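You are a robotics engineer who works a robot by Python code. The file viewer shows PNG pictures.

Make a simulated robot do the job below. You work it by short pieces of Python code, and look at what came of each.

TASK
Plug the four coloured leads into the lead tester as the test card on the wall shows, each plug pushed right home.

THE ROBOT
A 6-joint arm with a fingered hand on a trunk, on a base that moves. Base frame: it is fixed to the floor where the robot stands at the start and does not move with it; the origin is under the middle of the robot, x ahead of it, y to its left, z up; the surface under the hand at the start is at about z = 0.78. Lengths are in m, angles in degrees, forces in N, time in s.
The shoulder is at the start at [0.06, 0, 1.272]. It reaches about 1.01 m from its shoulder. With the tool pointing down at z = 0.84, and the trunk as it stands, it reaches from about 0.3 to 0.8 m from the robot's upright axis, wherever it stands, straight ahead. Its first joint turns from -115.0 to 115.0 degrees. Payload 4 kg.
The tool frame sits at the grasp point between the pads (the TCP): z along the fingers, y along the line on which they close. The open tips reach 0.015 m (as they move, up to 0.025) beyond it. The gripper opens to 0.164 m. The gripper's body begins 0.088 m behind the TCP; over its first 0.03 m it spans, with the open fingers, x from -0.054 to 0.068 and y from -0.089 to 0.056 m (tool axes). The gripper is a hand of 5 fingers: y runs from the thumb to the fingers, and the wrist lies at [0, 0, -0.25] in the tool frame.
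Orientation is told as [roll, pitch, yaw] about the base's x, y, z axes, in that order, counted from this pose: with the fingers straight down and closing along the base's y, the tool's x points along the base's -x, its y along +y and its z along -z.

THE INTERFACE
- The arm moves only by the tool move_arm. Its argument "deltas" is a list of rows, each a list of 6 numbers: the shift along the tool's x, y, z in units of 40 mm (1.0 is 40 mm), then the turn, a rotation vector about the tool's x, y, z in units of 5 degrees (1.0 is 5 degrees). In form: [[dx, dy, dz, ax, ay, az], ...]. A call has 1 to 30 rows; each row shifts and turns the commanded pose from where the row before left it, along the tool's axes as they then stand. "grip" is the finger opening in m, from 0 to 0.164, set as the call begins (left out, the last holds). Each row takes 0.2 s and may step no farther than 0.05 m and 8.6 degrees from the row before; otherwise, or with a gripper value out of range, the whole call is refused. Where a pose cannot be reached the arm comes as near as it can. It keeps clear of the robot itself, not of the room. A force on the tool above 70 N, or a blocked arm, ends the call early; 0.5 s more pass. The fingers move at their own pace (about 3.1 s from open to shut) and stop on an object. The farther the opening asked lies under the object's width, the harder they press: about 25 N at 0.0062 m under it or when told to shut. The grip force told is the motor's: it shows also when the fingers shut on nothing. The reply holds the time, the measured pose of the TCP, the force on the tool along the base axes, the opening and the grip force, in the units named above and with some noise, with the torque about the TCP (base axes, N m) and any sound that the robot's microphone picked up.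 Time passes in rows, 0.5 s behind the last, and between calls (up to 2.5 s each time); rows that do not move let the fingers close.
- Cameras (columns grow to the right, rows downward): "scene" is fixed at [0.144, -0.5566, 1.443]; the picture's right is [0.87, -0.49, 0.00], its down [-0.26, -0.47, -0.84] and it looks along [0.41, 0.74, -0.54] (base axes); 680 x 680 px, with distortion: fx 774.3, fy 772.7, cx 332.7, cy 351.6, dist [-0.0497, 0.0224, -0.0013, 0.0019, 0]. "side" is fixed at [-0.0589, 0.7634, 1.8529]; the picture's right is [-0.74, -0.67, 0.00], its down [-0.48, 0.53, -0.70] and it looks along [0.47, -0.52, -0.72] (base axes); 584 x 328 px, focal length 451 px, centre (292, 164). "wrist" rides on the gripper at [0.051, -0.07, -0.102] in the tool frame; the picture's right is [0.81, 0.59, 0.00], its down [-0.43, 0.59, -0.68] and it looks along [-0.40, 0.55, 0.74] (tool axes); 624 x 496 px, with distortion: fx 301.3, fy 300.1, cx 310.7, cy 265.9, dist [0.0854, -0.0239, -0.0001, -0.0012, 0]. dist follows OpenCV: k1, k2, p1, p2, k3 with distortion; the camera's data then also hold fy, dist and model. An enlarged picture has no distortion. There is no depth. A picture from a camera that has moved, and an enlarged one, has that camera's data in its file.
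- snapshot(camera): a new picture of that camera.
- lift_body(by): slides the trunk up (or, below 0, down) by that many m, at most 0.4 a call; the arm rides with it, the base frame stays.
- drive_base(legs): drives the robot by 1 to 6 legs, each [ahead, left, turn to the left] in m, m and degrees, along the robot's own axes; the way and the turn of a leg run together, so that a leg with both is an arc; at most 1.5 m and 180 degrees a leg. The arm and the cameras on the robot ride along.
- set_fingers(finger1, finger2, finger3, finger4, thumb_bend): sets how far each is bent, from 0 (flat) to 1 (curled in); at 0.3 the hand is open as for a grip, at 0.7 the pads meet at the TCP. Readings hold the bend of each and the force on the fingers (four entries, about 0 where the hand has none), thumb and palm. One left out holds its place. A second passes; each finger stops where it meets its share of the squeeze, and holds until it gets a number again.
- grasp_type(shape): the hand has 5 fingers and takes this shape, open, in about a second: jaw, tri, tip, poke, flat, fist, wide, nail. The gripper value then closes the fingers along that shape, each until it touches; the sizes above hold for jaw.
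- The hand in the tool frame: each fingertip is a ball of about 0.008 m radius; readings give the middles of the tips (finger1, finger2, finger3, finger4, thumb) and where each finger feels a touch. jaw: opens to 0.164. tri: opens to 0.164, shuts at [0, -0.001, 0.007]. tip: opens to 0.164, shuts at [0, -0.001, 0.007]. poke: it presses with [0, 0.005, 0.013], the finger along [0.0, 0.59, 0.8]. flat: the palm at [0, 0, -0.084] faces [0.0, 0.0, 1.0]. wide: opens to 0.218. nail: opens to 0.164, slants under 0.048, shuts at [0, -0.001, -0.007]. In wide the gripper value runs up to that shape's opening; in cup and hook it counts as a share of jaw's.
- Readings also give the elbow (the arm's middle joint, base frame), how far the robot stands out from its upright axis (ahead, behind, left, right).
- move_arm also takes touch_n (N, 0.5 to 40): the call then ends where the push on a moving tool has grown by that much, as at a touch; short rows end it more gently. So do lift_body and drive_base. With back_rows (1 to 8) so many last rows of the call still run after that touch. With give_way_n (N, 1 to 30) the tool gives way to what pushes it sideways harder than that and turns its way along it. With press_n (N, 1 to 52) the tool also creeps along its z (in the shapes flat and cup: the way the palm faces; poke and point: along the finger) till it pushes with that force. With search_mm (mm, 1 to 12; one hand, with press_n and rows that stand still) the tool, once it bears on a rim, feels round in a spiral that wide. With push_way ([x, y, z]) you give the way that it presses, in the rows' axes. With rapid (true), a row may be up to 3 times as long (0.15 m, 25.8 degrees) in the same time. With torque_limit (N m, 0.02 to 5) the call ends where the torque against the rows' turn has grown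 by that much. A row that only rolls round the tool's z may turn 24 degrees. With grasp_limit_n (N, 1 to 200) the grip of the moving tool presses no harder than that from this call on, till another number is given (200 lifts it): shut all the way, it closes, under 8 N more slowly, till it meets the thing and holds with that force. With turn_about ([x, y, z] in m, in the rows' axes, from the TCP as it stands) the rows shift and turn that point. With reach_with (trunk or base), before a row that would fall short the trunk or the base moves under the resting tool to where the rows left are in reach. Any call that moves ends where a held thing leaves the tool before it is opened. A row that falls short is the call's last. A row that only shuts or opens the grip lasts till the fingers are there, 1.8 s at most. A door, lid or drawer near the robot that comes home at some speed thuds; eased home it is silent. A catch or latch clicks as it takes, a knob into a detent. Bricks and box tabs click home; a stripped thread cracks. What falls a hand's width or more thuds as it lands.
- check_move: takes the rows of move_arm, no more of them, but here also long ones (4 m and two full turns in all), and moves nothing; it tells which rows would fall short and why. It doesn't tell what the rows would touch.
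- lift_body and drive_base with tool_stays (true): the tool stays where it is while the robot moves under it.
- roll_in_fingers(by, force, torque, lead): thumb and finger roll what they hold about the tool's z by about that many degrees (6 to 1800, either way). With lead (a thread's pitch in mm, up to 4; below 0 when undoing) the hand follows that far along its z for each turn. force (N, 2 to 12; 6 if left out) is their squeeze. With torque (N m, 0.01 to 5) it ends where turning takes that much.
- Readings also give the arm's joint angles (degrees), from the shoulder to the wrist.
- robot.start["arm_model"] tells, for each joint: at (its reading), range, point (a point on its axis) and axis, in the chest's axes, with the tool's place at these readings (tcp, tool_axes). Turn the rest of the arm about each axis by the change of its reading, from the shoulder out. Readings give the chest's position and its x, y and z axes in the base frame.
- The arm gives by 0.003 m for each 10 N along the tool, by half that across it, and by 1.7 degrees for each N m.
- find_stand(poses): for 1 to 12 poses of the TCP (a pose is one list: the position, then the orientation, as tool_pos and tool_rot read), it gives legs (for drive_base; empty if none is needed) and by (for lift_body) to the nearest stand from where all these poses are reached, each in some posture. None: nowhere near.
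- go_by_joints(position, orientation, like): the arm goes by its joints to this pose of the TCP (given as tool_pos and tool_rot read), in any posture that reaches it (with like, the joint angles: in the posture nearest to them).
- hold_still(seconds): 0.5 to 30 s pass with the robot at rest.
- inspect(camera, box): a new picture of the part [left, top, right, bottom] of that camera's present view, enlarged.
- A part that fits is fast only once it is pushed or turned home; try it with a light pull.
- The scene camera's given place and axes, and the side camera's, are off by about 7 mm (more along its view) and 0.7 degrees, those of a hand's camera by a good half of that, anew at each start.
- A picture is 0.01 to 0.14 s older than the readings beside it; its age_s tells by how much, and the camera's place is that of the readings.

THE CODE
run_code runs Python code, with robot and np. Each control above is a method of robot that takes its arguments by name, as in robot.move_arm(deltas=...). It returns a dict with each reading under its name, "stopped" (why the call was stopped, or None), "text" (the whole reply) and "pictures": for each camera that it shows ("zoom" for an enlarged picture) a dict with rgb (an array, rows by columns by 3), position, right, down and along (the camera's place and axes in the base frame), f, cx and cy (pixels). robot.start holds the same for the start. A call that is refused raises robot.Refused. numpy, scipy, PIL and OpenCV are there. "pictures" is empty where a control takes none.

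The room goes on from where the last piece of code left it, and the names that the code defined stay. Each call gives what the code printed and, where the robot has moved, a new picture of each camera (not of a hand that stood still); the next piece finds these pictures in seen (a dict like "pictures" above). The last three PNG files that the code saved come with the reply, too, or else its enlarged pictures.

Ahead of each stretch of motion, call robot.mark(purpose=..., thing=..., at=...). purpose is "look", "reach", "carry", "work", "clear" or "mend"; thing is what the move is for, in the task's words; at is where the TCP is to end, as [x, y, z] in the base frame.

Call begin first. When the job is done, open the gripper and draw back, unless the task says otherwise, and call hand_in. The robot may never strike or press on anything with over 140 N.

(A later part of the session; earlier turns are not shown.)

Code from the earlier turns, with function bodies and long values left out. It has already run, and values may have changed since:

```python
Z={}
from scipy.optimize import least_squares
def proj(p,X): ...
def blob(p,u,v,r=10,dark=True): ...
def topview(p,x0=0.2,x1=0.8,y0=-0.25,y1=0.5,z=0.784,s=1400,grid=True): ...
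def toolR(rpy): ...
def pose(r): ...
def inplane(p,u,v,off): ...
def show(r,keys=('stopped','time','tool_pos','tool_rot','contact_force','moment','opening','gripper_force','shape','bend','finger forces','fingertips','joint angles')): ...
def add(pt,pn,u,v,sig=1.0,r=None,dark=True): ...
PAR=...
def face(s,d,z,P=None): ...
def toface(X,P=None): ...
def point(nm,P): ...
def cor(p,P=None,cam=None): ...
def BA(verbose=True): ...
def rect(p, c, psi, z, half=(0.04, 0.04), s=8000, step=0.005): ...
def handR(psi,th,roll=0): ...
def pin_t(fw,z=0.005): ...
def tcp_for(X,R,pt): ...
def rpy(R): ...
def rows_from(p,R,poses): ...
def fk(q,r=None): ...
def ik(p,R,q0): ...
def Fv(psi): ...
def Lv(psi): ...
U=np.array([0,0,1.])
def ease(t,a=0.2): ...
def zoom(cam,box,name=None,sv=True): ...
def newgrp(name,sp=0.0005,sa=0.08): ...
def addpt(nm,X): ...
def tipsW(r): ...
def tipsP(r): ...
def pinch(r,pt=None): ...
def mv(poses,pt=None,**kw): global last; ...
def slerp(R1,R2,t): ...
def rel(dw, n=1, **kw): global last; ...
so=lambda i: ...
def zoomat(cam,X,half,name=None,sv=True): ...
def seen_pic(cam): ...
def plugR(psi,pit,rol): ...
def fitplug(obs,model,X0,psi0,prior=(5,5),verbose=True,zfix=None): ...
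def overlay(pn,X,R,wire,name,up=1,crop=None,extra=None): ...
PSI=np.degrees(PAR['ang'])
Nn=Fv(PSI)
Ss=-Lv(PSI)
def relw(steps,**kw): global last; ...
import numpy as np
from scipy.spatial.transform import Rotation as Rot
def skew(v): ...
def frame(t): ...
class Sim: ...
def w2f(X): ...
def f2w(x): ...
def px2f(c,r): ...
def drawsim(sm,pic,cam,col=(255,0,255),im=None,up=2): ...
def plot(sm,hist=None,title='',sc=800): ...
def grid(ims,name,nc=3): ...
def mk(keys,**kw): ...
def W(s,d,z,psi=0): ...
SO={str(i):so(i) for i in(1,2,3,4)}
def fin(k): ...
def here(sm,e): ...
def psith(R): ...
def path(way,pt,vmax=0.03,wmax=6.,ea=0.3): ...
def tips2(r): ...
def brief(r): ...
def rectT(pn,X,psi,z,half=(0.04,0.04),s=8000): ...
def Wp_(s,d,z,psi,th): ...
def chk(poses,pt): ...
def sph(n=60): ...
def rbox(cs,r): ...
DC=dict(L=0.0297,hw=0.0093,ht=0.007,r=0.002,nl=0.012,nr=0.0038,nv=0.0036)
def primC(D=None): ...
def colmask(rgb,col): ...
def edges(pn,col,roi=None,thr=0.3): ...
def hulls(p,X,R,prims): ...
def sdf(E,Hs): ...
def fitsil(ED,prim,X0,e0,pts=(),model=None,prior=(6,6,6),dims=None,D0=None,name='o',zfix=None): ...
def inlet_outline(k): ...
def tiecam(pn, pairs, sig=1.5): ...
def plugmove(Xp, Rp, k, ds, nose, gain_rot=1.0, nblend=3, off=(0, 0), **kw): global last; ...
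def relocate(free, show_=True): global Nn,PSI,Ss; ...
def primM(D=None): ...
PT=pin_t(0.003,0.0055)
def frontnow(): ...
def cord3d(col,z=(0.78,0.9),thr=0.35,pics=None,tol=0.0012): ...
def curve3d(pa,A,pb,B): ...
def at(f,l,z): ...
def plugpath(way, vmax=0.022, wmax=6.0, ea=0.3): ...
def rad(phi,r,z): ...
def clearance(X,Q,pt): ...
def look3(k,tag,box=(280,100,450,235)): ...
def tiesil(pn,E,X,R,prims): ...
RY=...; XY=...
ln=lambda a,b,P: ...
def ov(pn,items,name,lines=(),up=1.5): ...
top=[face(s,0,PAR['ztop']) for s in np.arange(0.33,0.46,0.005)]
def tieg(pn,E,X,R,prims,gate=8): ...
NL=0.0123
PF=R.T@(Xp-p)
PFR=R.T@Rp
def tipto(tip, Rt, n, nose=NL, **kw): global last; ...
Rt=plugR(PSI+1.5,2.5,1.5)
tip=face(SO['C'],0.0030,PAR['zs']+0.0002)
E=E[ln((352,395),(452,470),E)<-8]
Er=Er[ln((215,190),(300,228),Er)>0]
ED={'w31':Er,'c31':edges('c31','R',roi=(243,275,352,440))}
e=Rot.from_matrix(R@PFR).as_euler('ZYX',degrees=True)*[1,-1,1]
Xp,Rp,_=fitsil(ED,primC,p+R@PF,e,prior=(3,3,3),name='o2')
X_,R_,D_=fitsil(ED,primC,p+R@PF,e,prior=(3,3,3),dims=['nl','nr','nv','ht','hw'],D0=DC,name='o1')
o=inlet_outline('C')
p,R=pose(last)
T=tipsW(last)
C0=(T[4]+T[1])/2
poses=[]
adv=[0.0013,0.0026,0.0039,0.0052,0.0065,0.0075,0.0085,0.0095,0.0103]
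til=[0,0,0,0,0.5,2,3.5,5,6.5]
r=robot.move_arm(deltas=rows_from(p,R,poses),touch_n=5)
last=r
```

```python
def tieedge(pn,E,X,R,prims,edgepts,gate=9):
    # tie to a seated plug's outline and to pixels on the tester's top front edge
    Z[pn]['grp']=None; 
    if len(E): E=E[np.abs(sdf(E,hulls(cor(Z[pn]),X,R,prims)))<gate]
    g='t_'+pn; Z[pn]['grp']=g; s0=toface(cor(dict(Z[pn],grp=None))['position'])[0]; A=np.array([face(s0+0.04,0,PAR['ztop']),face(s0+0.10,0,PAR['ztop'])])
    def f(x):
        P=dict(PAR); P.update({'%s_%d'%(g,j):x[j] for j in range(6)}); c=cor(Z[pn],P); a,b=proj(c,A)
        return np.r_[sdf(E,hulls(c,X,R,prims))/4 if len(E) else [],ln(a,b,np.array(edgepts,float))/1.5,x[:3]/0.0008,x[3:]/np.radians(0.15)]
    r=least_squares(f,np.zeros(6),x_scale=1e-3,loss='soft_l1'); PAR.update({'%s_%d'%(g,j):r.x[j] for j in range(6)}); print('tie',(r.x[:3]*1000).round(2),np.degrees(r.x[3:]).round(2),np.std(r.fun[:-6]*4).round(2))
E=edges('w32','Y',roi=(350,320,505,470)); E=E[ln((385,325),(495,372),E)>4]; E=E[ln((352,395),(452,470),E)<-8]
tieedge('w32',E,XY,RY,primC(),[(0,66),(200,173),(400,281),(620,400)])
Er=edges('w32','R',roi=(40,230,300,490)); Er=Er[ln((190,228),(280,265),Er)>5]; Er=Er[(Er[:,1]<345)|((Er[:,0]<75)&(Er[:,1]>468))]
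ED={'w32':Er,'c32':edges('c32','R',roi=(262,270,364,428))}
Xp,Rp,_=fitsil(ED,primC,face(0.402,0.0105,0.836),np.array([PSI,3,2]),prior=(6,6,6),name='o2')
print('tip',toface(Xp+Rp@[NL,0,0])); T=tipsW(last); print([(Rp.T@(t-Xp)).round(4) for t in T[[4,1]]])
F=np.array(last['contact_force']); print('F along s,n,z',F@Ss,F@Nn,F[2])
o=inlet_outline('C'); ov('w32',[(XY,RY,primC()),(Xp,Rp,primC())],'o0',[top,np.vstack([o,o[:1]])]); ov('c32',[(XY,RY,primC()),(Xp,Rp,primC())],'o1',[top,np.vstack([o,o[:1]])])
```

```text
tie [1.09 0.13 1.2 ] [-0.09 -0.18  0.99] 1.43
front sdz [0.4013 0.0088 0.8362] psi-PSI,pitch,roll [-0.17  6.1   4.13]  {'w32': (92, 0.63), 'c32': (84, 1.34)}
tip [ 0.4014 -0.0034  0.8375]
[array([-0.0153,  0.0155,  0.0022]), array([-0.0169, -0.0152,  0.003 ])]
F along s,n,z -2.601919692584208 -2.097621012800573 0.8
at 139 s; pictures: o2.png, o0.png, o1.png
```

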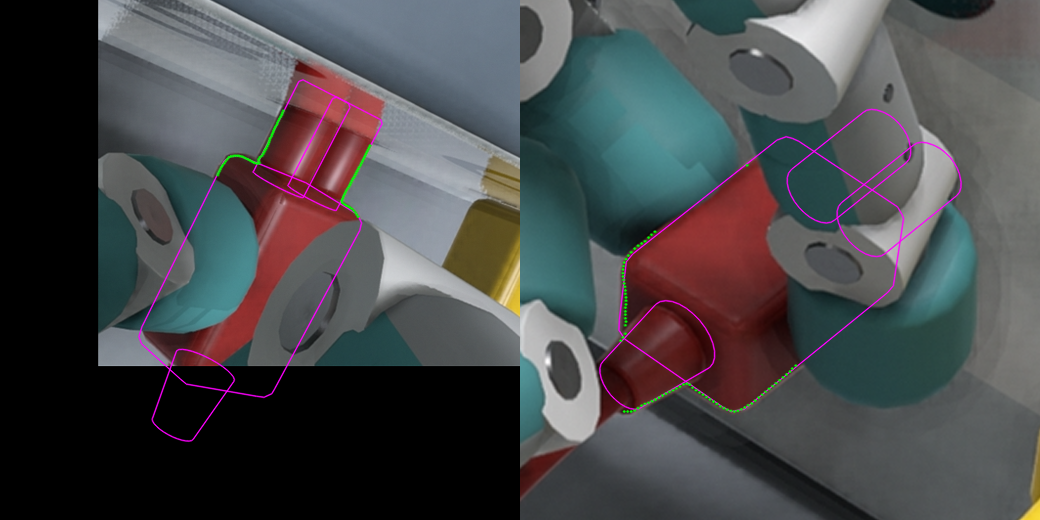

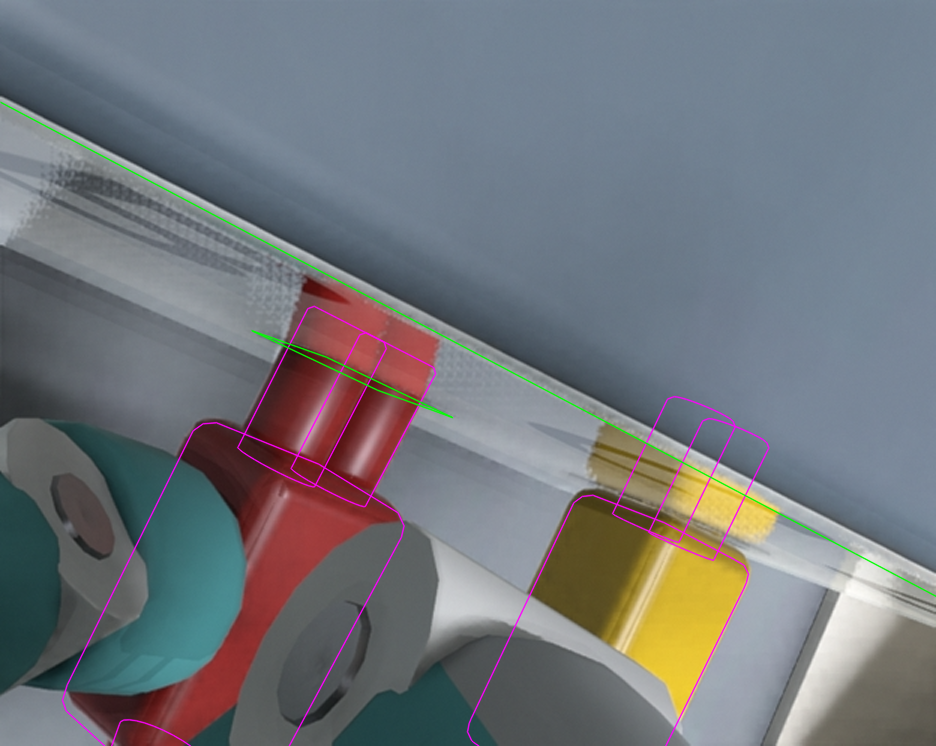

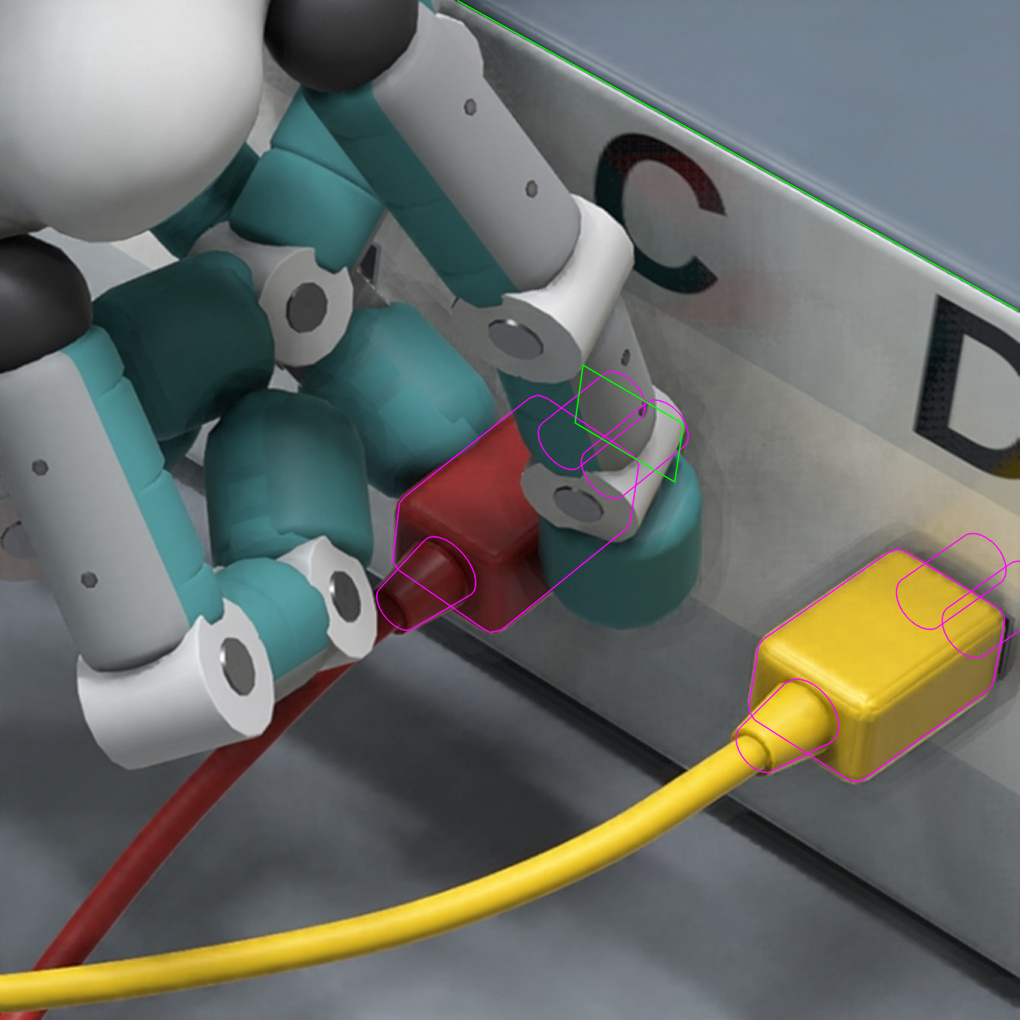

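```python
p,R=pose(last); PF=R.T@(Xp-p); PFR=R.T@Rp
relw([0.0008*U-0.0005*Ss+0.0005*Nn,0.0007*U-0.0003*Ss+0.001*Nn,0.0003*U+0.0013*Nn,0.0013*Nn,0.0013*Nn,0.001*Nn],touch_n=8)
print(frontnow()); F=np.array(last['contact_force']); print('F along s,n,z',F@Ss,F@Nn,F[2])
zoom('wrist',(280,140,450,275),'w33'); zoomat('scene',face(SO['C'],0.025,PAR['zs']),56,'c33');
```

```text
stopped None | sdz [0.3868 0.0168 0.8391] | psi,th,roll [  2.4   34.09 -18.96] | F [-5.9, 0.4, -1.2] None M [-0.02, 0.04, -0.05] ff [0.0, 8.3, 0.0, 0.0, 10.5, 0.0] bend [1.0, 0.59, 0.75, 0.75, 0.75] t 140.4
    ['touch: [-, [0.0046, 0.0219, 0.0105], -, -, [0.0028, 0.0037, 0.0058]]']
    thumb,f2 [ 0.0001 -0.0003  0.0007 -0.0031  0.0279  0.0125] z [0.8412 0.8394]
[0.4001 0.006  0.8396]
F along s,n,z -1.6375167529745733 -5.682300492206269 -1.2
at 140 s; pictures: scene, wrist, side, w33.png, c33.png
```

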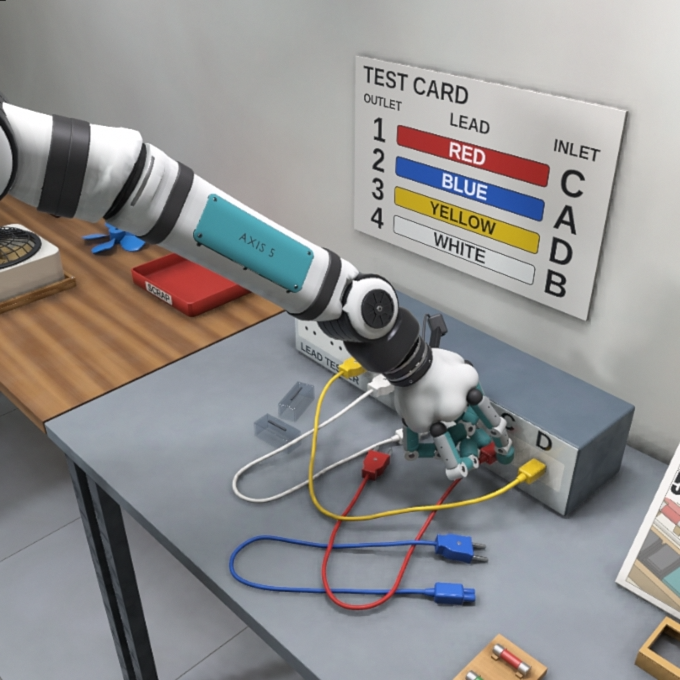

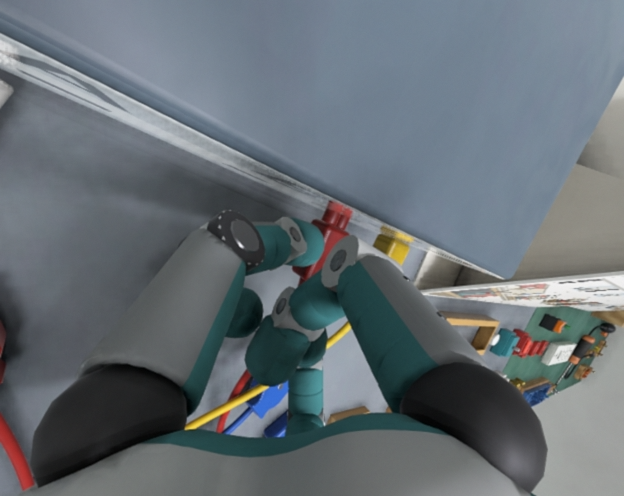

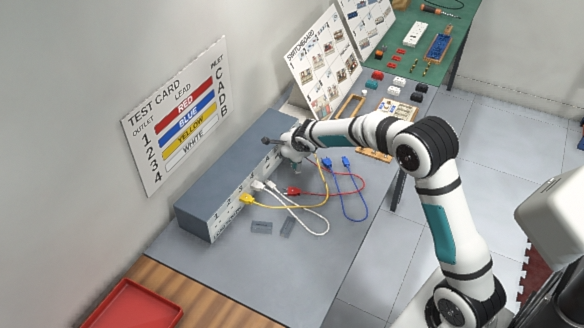

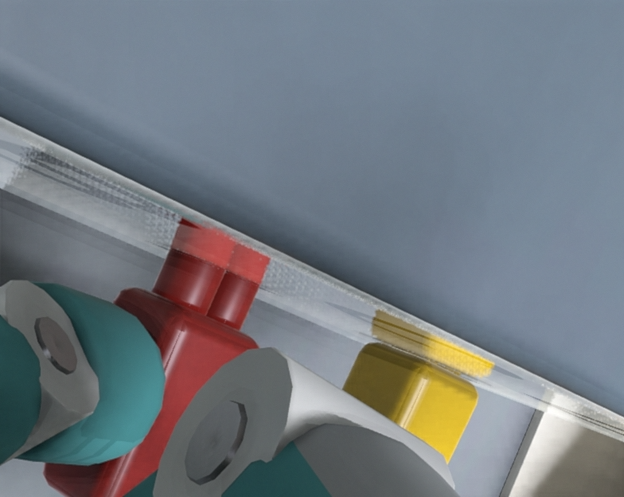

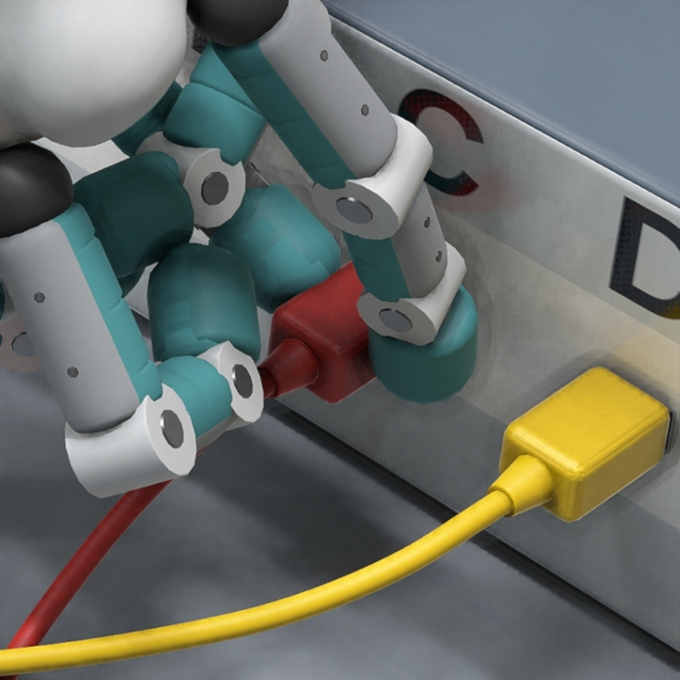

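```python
E=edges('w33','Y',roi=(340,335,485,470)); E=E[ln((365,340),(475,388),E)>4]; E=E[ln((345,390),(452,470),E)<-8]
tieedge('w33',E,XY,RY,primC(),[(0,119),(200,220),(400,316),(620,421)])
Er=edges('w33','R',roi=(35,240,300,490)); Er=Er[ln((170,247),(262,283),Er)>5]; Er=Er[(Er[:,1]<347)|((Er[:,0]<70)&(Er[:,1]>470))]
ED={'w33':Er,'c33':edges('c33','R',roi=(266,255,372,410))}
Xp,Rp,_=fitsil(ED,primC,face(0.4013,0.006,0.837),np.array([PSI,0,2]),prior=(6,6,6),name='o2')
print('tip',toface(Xp+Rp@[NL,0,0])); T=tipsW(last); print([(Rp.T@(t-Xp)).round(4) for t in T[[4,1]]])
clearance(pose(last)[0],pose(last)[1],np.zeros(3))
```

```text
tie [ 0.78 -1.98  0.13] [-0.17 -0.09  0.1 ] 1.32
front sdz [0.401  0.007  0.8375] psi-PSI,pitch,roll [-0.32  0.67  5.56]  {'w33': (82, 1.18), 'c33': (79, 1.21)}
tip [ 0.4011 -0.0053  0.8376]
[array([-0.0147,  0.0163,  0.0023]), array([-0.0158, -0.0144,  0.0035])]
   f1pip      s 0.368 d 0.015 z 0.111  gap to tester 0.004
   f1base     s 0.350 d 0.031 z 0.156  gap to tester 0.045
   thpip      s 0.328 d 0.027 z 0.089  gap to tester 0.015
   thpip_open s 0.318 d 0.023 z 0.088  gap to tester 0.011
   thbase     s 0.311 d 0.050 z 0.125  gap to tester 0.041
   f2pip      s 0.417 d 0.040 z 0.123  gap to tester 0.031
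   cam        s 0.293 d 0.006 z 0.166  gap to tester 0.042
   f3dip      s 0.401 d 0.070 z 0.070  gap to tester 0.060
   f3pip      s 0.408 d 0.102 z 0.082  gap to tester 0.090
   f4dip      s 0.353 d 0.062 z 0.053  gap to tester 0.052
   f4pip      s 0.331 d 0.088 z 0.055  gap to tester 0.076
at 140 s; pictures: o2.png
```

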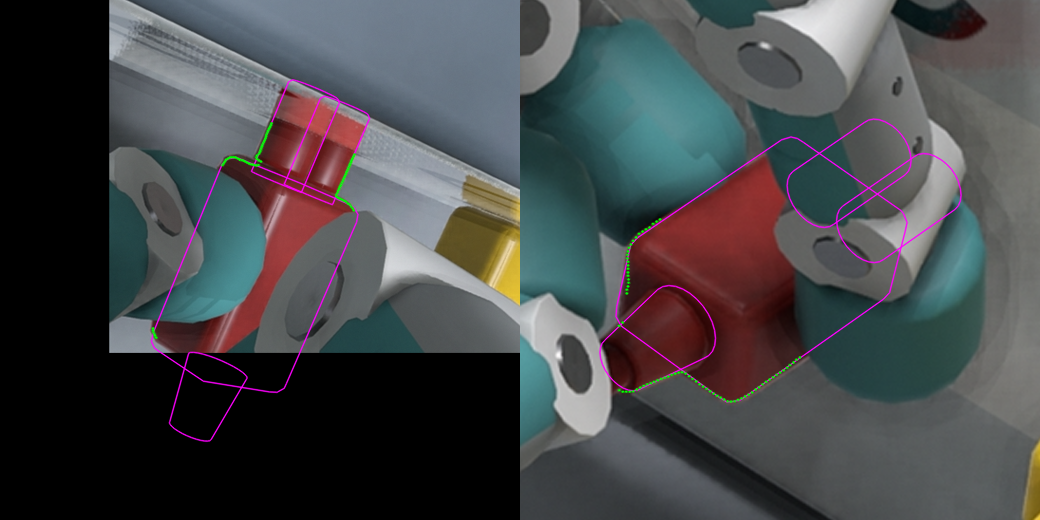

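```python
p,R=pose(last); PF=R.T@(Xp-p); PFR=R.T@Rp; poses=[]
for a,t,dz in zip([0.0004,0.0012,0.0022,0.0032],[1.2,2.4,3,3],[-0.0004,-0.0007,-0.0007,-0.0007]):
    dR=Rot.from_rotvec(Nn*np.radians(-t)).as_matrix(); poses.append((Xp+Nn*a+U*dz+dR@(p-Xp),dR@R))
print(psith(poses[-1][1]))
r=robot.move_arm(deltas=rows_from(p,R,poses),touch_n=6); last=r; brief(r)
print(frontnow()); F=np.array(last['contact_force']); print('F along s,n,z',F@Ss,F@Nn,F[2])
zoom('wrist',(280,140,450,275),'w34'); zoomat('scene',face(SO['C'],0.025,PAR['zs']),56,'c34');
```

```text
(np.float64(2.203566339765931), np.float64(34.644794145832996), np.float64(-21.913860304797147))
stopped None | sdz [0.3856 0.0131 0.8379] | psi,th,roll [  2.    34.46 -21.72] | F [-8.1, 2.4, 0.1] None M [-0.01, 0.04, -0.02] ff [0.0, 7.5, 0.0, 0.1, 10.9, 0.0] bend [1.0, 0.59, 0.75, 0.75, 0.75] t 141.7
    ['touch: [-, [0.0044, 0.0237, 0.0095], -, -, [0.0035, 0.0037, 0.007]]']
    thumb,f2 [ 0.0002  0.0011 -0.0002 -0.0054  0.0273  0.0116] z [0.8411 0.8389]
[0.3999 0.0034 0.837 ]
F along s,n,z -4.057182244278035 -7.410079097871698 0.1
at 142 s; pictures: scene, wrist, side, w34.png, c34.png
```

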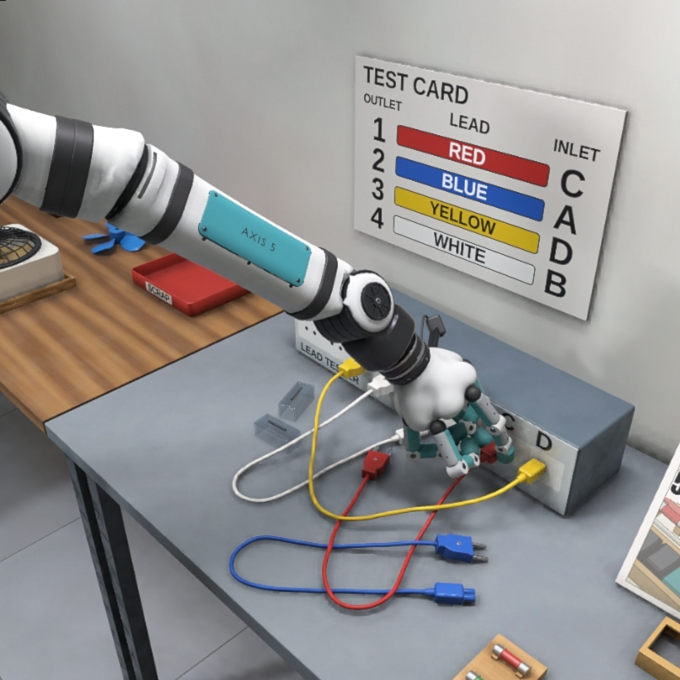

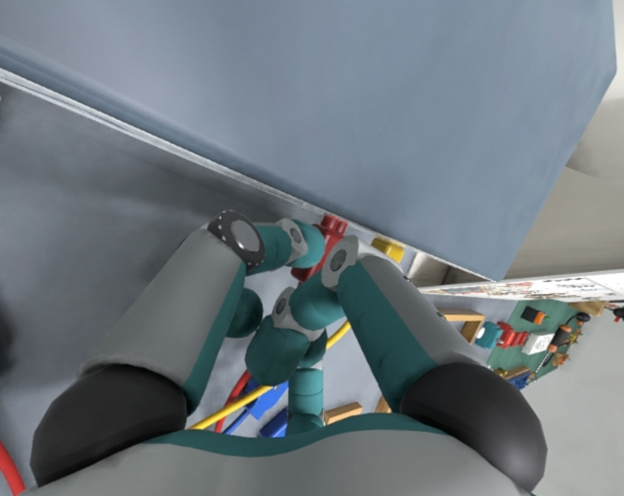

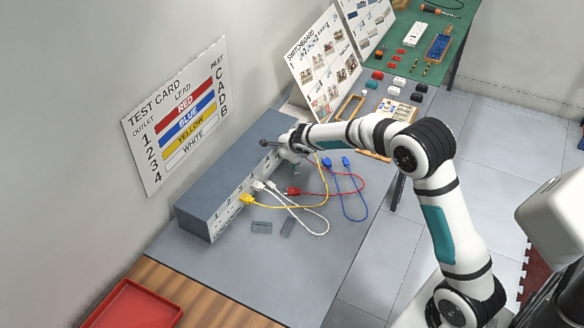

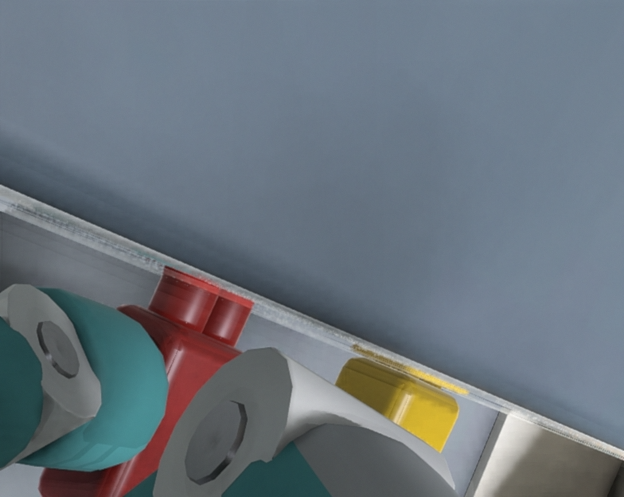

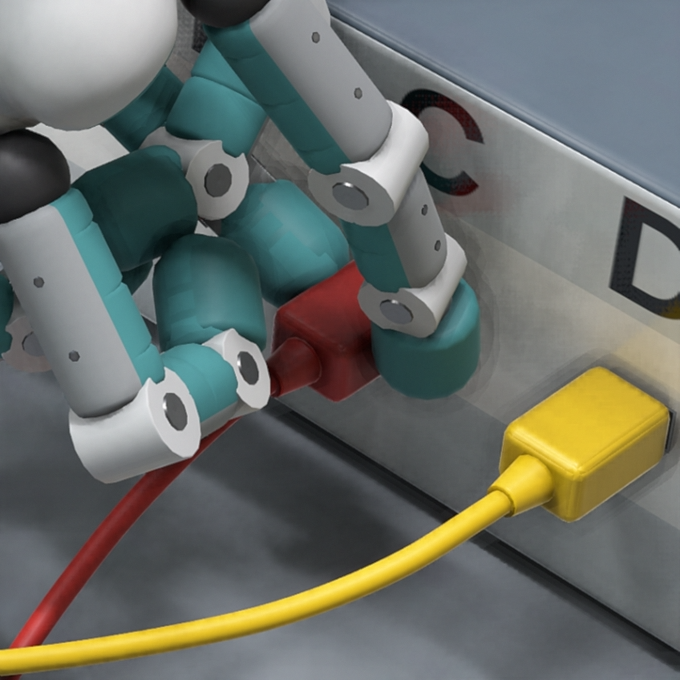

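```python
relw([-0.0008*Ss,-0.0008*Ss+0.0003*Nn,-0.0003*Ss+0.0005*Nn],touch_n=10)
print(frontnow()); F=np.array(last['contact_force']); print('F along s,n,z',F@Ss,F@Nn,F[2])
zoom('wrist',(280,140,450,275),'w35'); zoomat('scene',face(SO['C'],0.025,PAR['zs']),56,'c35');
```

```text
stopped None | sdz [0.3865 0.0117 0.8383] | psi,th,roll [  2.    34.56 -21.81] | F [-7.1, 3.3, -0.7] None M [-0.03, 0.02, -0.05] ff [0.0, 7.5, 0.0, 0.0, 9.4, 0.0] bend [1.0, 0.59, 0.75, 0.75, 0.75] t 142.5
    ['touch: [-, [0.0019, 0.0237, 0.0086], -, -, [0.003, 0.0053, 0.0056]]']
    thumb,f2 [ 0.0002  0.0011 -0.0002 -0.0064  0.0284  0.0117] z [0.8416 0.8391]
[0.4008 0.0019 0.8374]
F along s,n,z -4.725586390661182 -6.242502163747948 -0.7
at 143 s; pictures: scene, wrist, side, w35.png, c35.png
```

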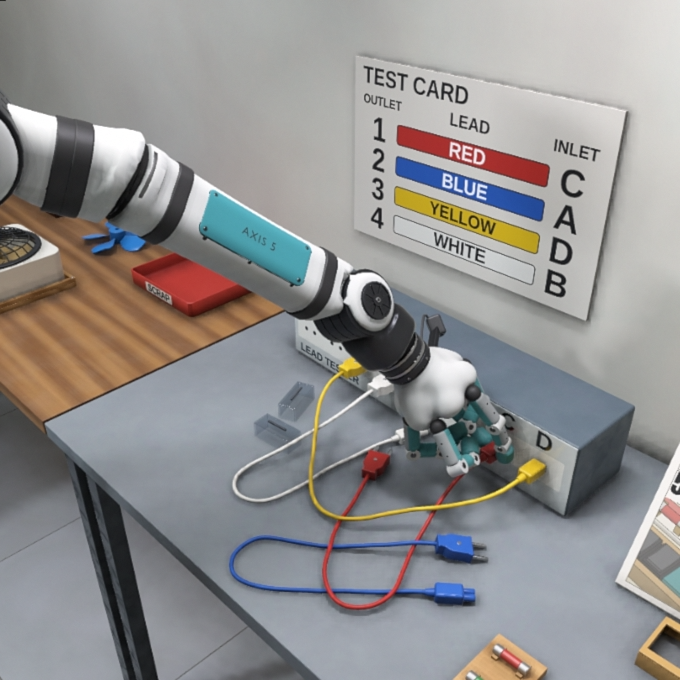

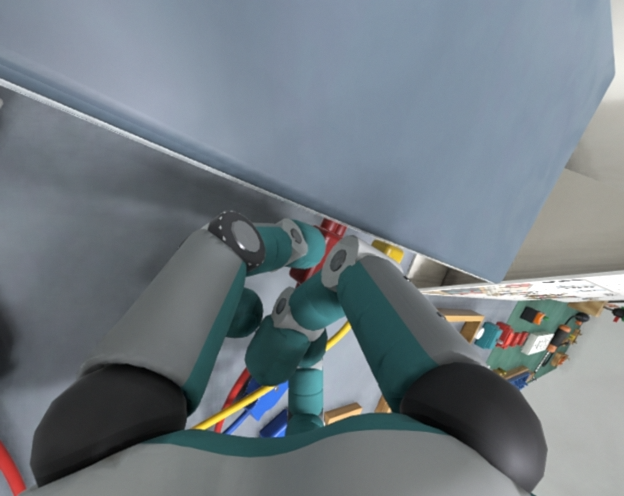

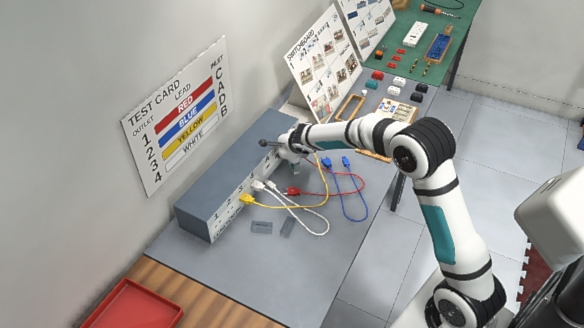

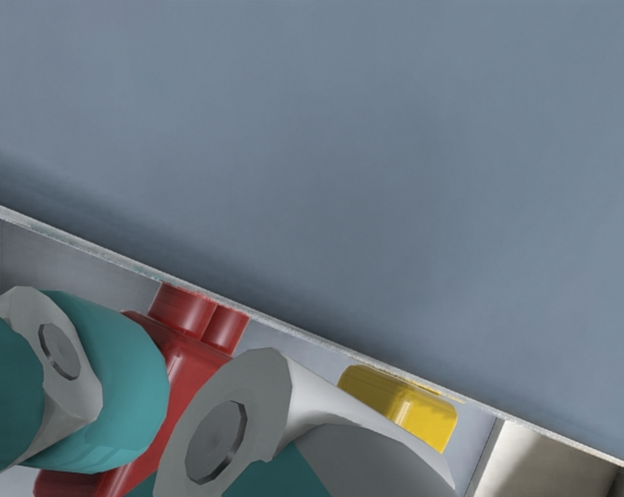

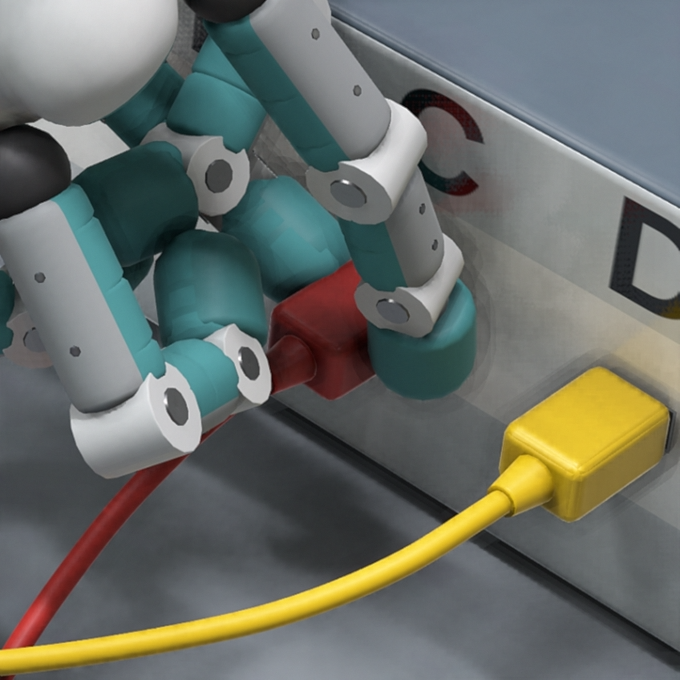

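```python
robot.mark(purpose='reach',thing="back of the red lead's connector in inlet C",at=[float(v) for v in tcp_for(face(SO['C'],0.047,0.8375),handR(PSI,24,0),PT)])
r=robot.set_fingers(finger2=0.565,thumb_bend=0.64); last=r; brief(r)
print([toface(t) for t in tipsW(last)[[4,1]]])
zoom('wrist',(280,140,450,275),'w36'); zoomat('scene',face(SO['C'],0.025,PAR['zs']),56,'c36');
```

```text
stopped None | sdz [0.3868 0.0113 0.838 ] | psi,th,roll [  2.1   34.85 -22.08] | F [-8.4, -0.6, 0.1] [-4.58, -1.56, 0.17] M [0.0, 0.02, 0.21] ff [0.0, 0.1, 0.1, 0.0, 8.1, 0.1] bend [1.0, 0.56, 0.75, 0.75, 0.61] t 143.8
    ['touch: [-, -, -, -, [0.005, -0.0246, 0.0068]]']
    thumb,f2 [ 0.0056 -0.0176  0.0008  0.005   0.0352  0.0099] z [0.8363 0.8489]
[array([0.3687, 0.0086, 0.8363]), array([0.4205, 0.0131, 0.8489])]
at 144 s; pictures: scene, wrist, side, w36.png, c36.png
```

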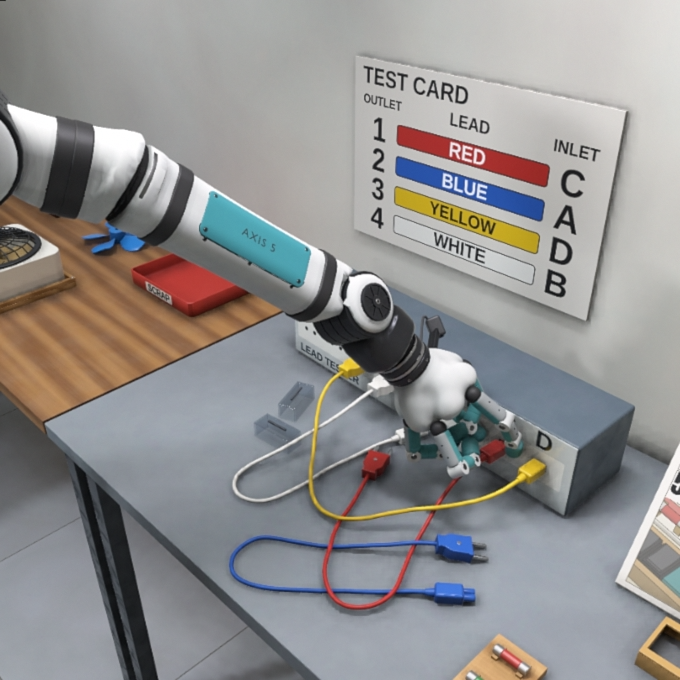

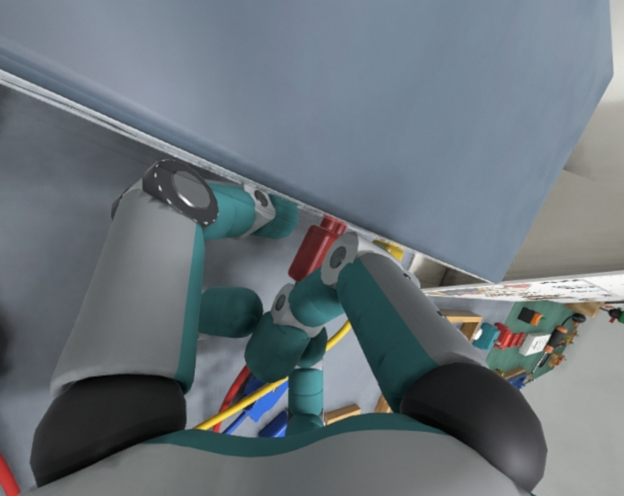

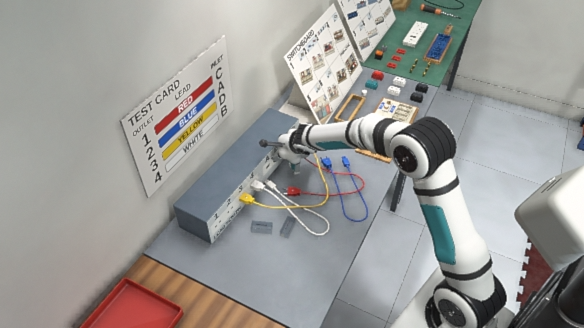

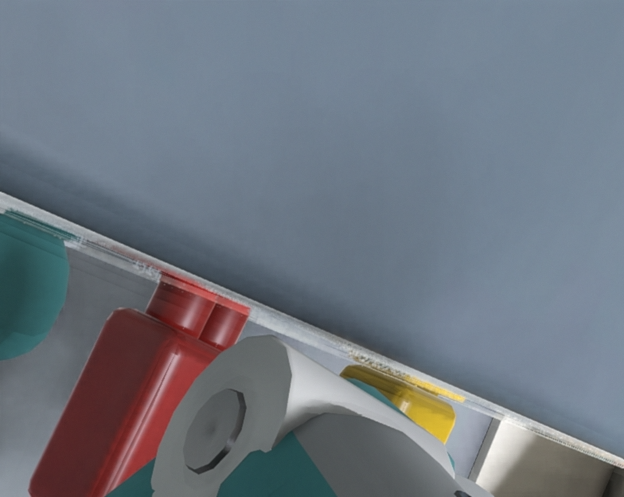

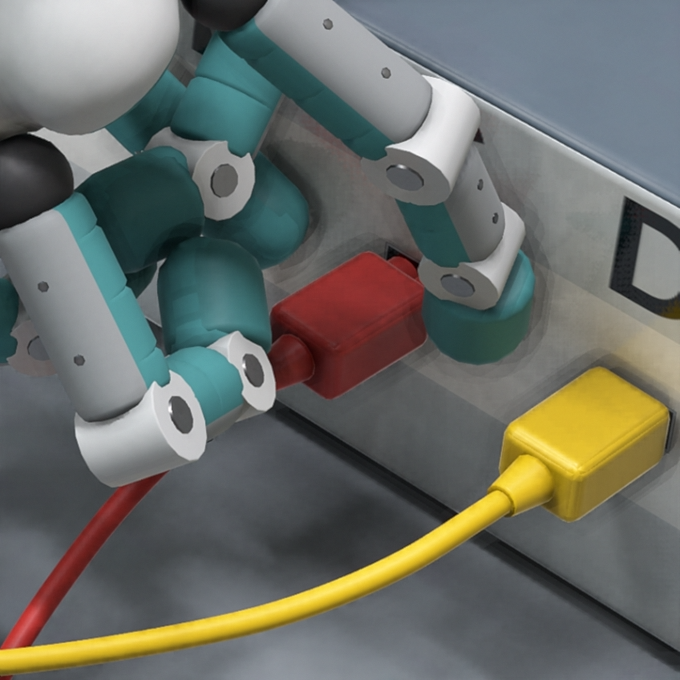

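```python
way=[(face(0.3880,0.022,0.8380),3.0,33.5,-20),(face(0.3950,0.037,0.8378),8.0,28,-9),(face(SO['C']-0.001,0.0480,0.8375),PSI,24,0)]
poses=path(way,PT,vmax=0.008,wmax=4.5)
ft=np.array(last['fingertips'])
def boxgap(P,s0,d0,d1,hw=0.0091,ht=0.0069):
    f=toface(P); return np.linalg.norm([max(abs(f[0]-s0)-hw,0),max(d0-f[1],f[1]-d1,0),max(abs(f[2]-PAR['zs'])-ht,0)])-0.008
for X,Q in poses:
    p=tcp_for(X,Q,PT); th_,f2_=p+Q@ft[4],p+Q@ft[1]
    print(toface(th_).round(3),toface(f2_).round(3),'gaps red %.4f %.4f yellow %.4f'%(boxgap(th_,SO['C'],0.0065,0.0362),boxgap(f2_,SO['C'],0.0065,0.0362),boxgap(f2_,SO['D'],0,0.03)))
chk(poses,PT)
```

```text
[0.369 0.01  0.836] [0.421 0.014 0.849] gaps red 0.0155 0.0034 yellow 0.0162
[0.369 0.014 0.837] [0.421 0.018 0.848] gaps red 0.0153 0.0036 yellow 0.0157
[0.37  0.02  0.837] [0.422 0.024 0.847] gaps red 0.0143 0.0045 yellow 0.0142
[0.372 0.026 0.838] [0.425 0.029 0.845] gaps red 0.0120 0.0069 yellow 0.0111
[0.374 0.031 0.839] [0.428 0.032 0.843] gaps red 0.0098 0.0095 yellow 0.0086
[0.377 0.035 0.84 ] [0.43  0.036 0.84 ] gaps red 0.0075 0.0119 yellow 0.0071
[0.379 0.04  0.841] [0.433 0.039 0.838] gaps red 0.0058 0.0144 yellow 0.0070
[0.381 0.044 0.842] [0.434 0.042 0.836] gaps red 0.0058 0.0166 yellow 0.0078
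[0.382 0.047 0.843] [0.435 0.044 0.835] gaps red 0.0065 0.0179 yellow 0.0086
[0.383 0.048 0.843] [0.435 0.044 0.834] gaps red 0.0068 0.0184 yellow 0.0089
every row is in reach | joints min [  9.  28.  -0.  88. -41.  17.  63.] max [ 20.  33.   0. 100.  19.  41. 126.]
at 144 s; pictures: scene, wrist, side
```

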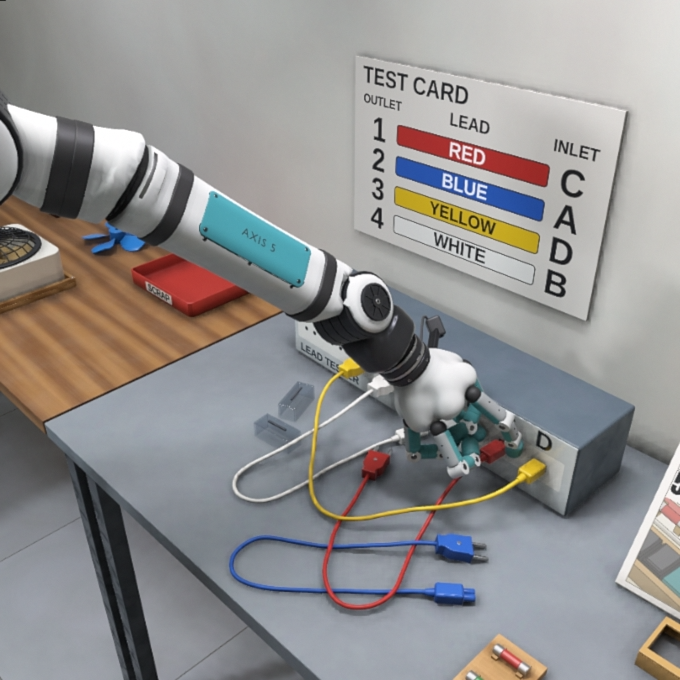

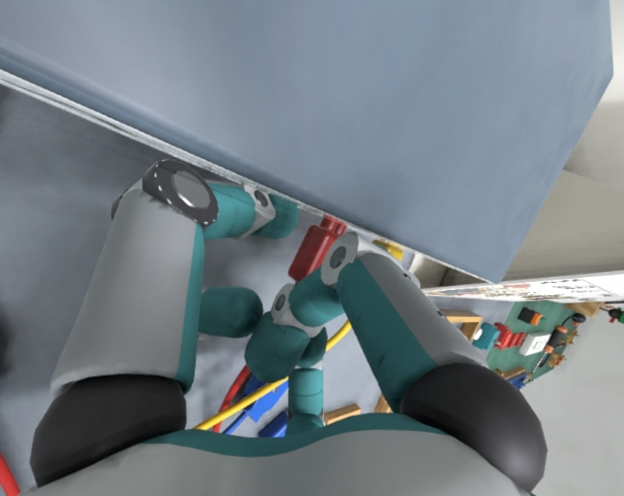

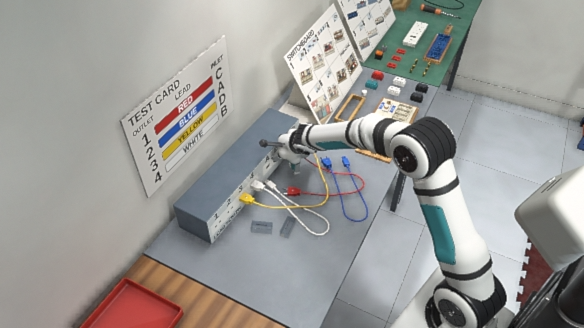

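```python
mv(poses); brief(last); print([toface(t) for t in tipsW(last)[[4,1]]])
zoom('wrist',(240,100,450,267),'w37'); zoomat('scene',face(SO['C'],0.025,PAR['zs']),56,'c37');
```

```text
stopped None | pinch [ 0.6393 -0.0249  0.8368] want [ 0.6382 -0.0252  0.8375] | psi,th,roll [12.   24.15  0.01] | F [-0.8, -0.1, 0.9] None ff [0.1, 0.0, 0.0, 0.0, 0.0, 0.1] t 146.1
    ["joints allow a turn about the tool's z of: [110.0, -230.0]"]
stopped None | sdz [0.4002 0.0469 0.8368] | psi,th,roll [12.   24.15  0.01] | F [-0.8, -0.1, 0.9] None M [-0.02, 0.0, -0.01] ff [0.1, 0.0, 0.0, 0.0, 0.0, 0.1] bend [1.0, 0.56, 0.75, 0.75, 0.65] t 146.1
    thumb,f2 [ 0.0052 -0.017   0.0046  0.011   0.0351  0.0072] z [0.8385 0.8385]
[array([0.3832, 0.0452, 0.8385]), array([0.4354, 0.039 , 0.8385])]
at 146 s; pictures: scene, wrist, side, w37.png, c37.png
```

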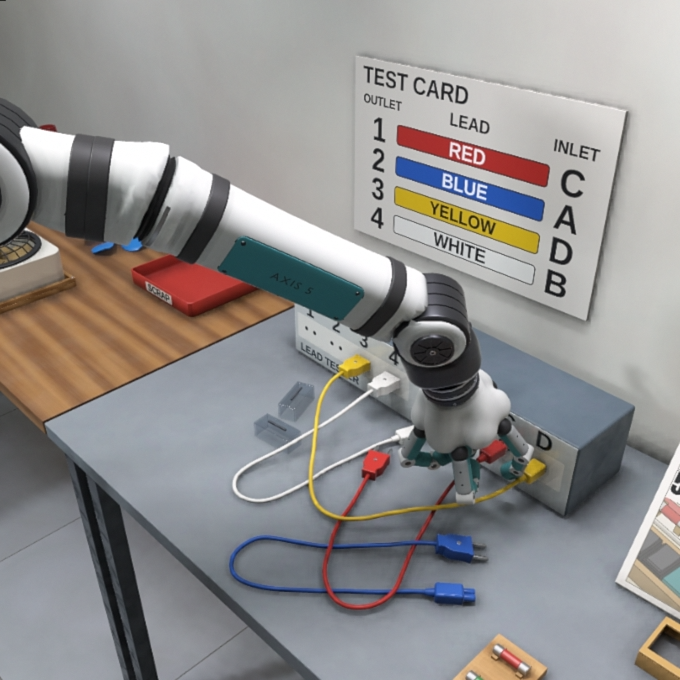

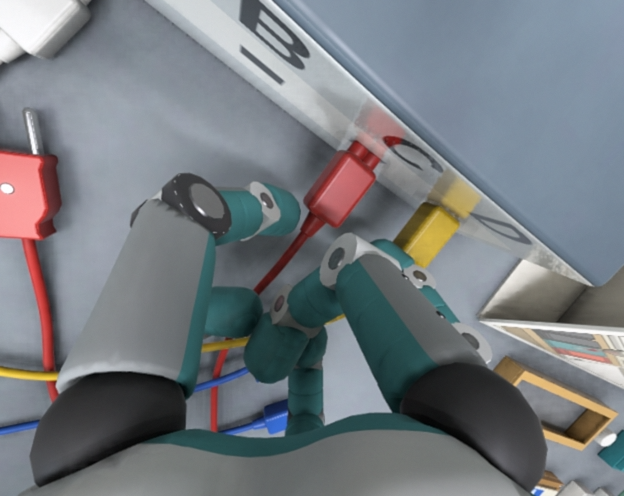

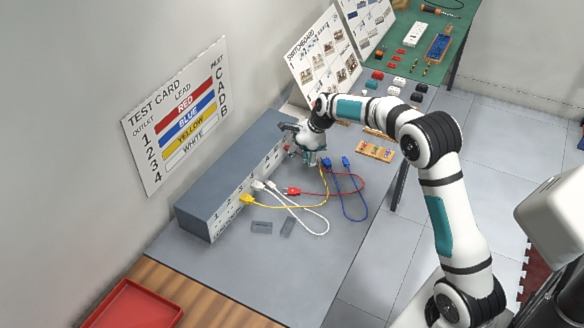

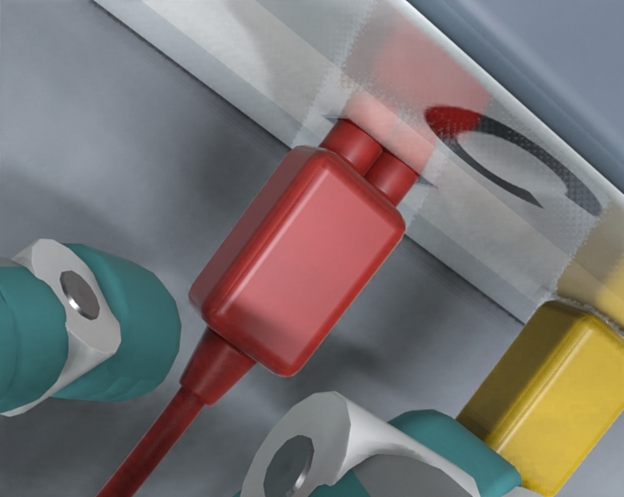

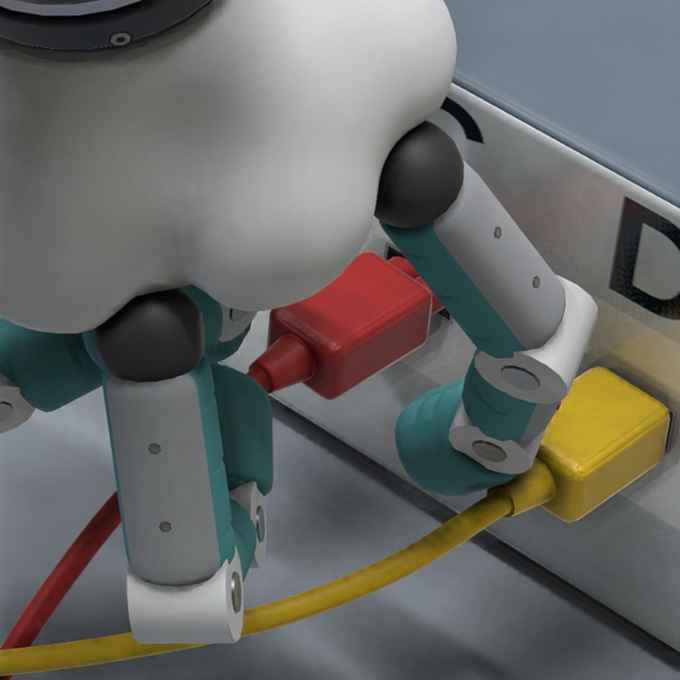

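```python
r=robot.set_fingers(finger2=0.74,thumb_bend=0.74); last=r; brief(r)
print([toface(t) for t in tipsW(last)[[4,1]]])
zoom('wrist',(240,100,450,267),'w38'); zoomat('scene',face(SO['C'],0.025,PAR['zs']),56,'c38');
```

```text
stopped None | sdz [0.3998 0.0466 0.8367] | psi,th,roll [12.   24.15  0.01] | F [0.6, 0.5, -0.8] [0.03, 1.21, -0.18] M [0.03, -0.05, -0.06] ff [0.0, 3.1, 0.0, 0.0, 0.1, 0.1] bend [1.0, 0.63, 0.75, 0.75, 0.77] t 147.4
    ['touch: [-, [0.0119, 0.0113, 0.012], -, -, -]']
    thumb,f2 [-0.0014  0.0052 -0.0018  0.0059  0.0183  0.0086] z [0.8416 0.8351]
[array([0.405 , 0.0536, 0.8416]), array([0.4181, 0.0427, 0.8351])]
at 148 s; pictures: scene, wrist, side, w38.png, c38.png
```

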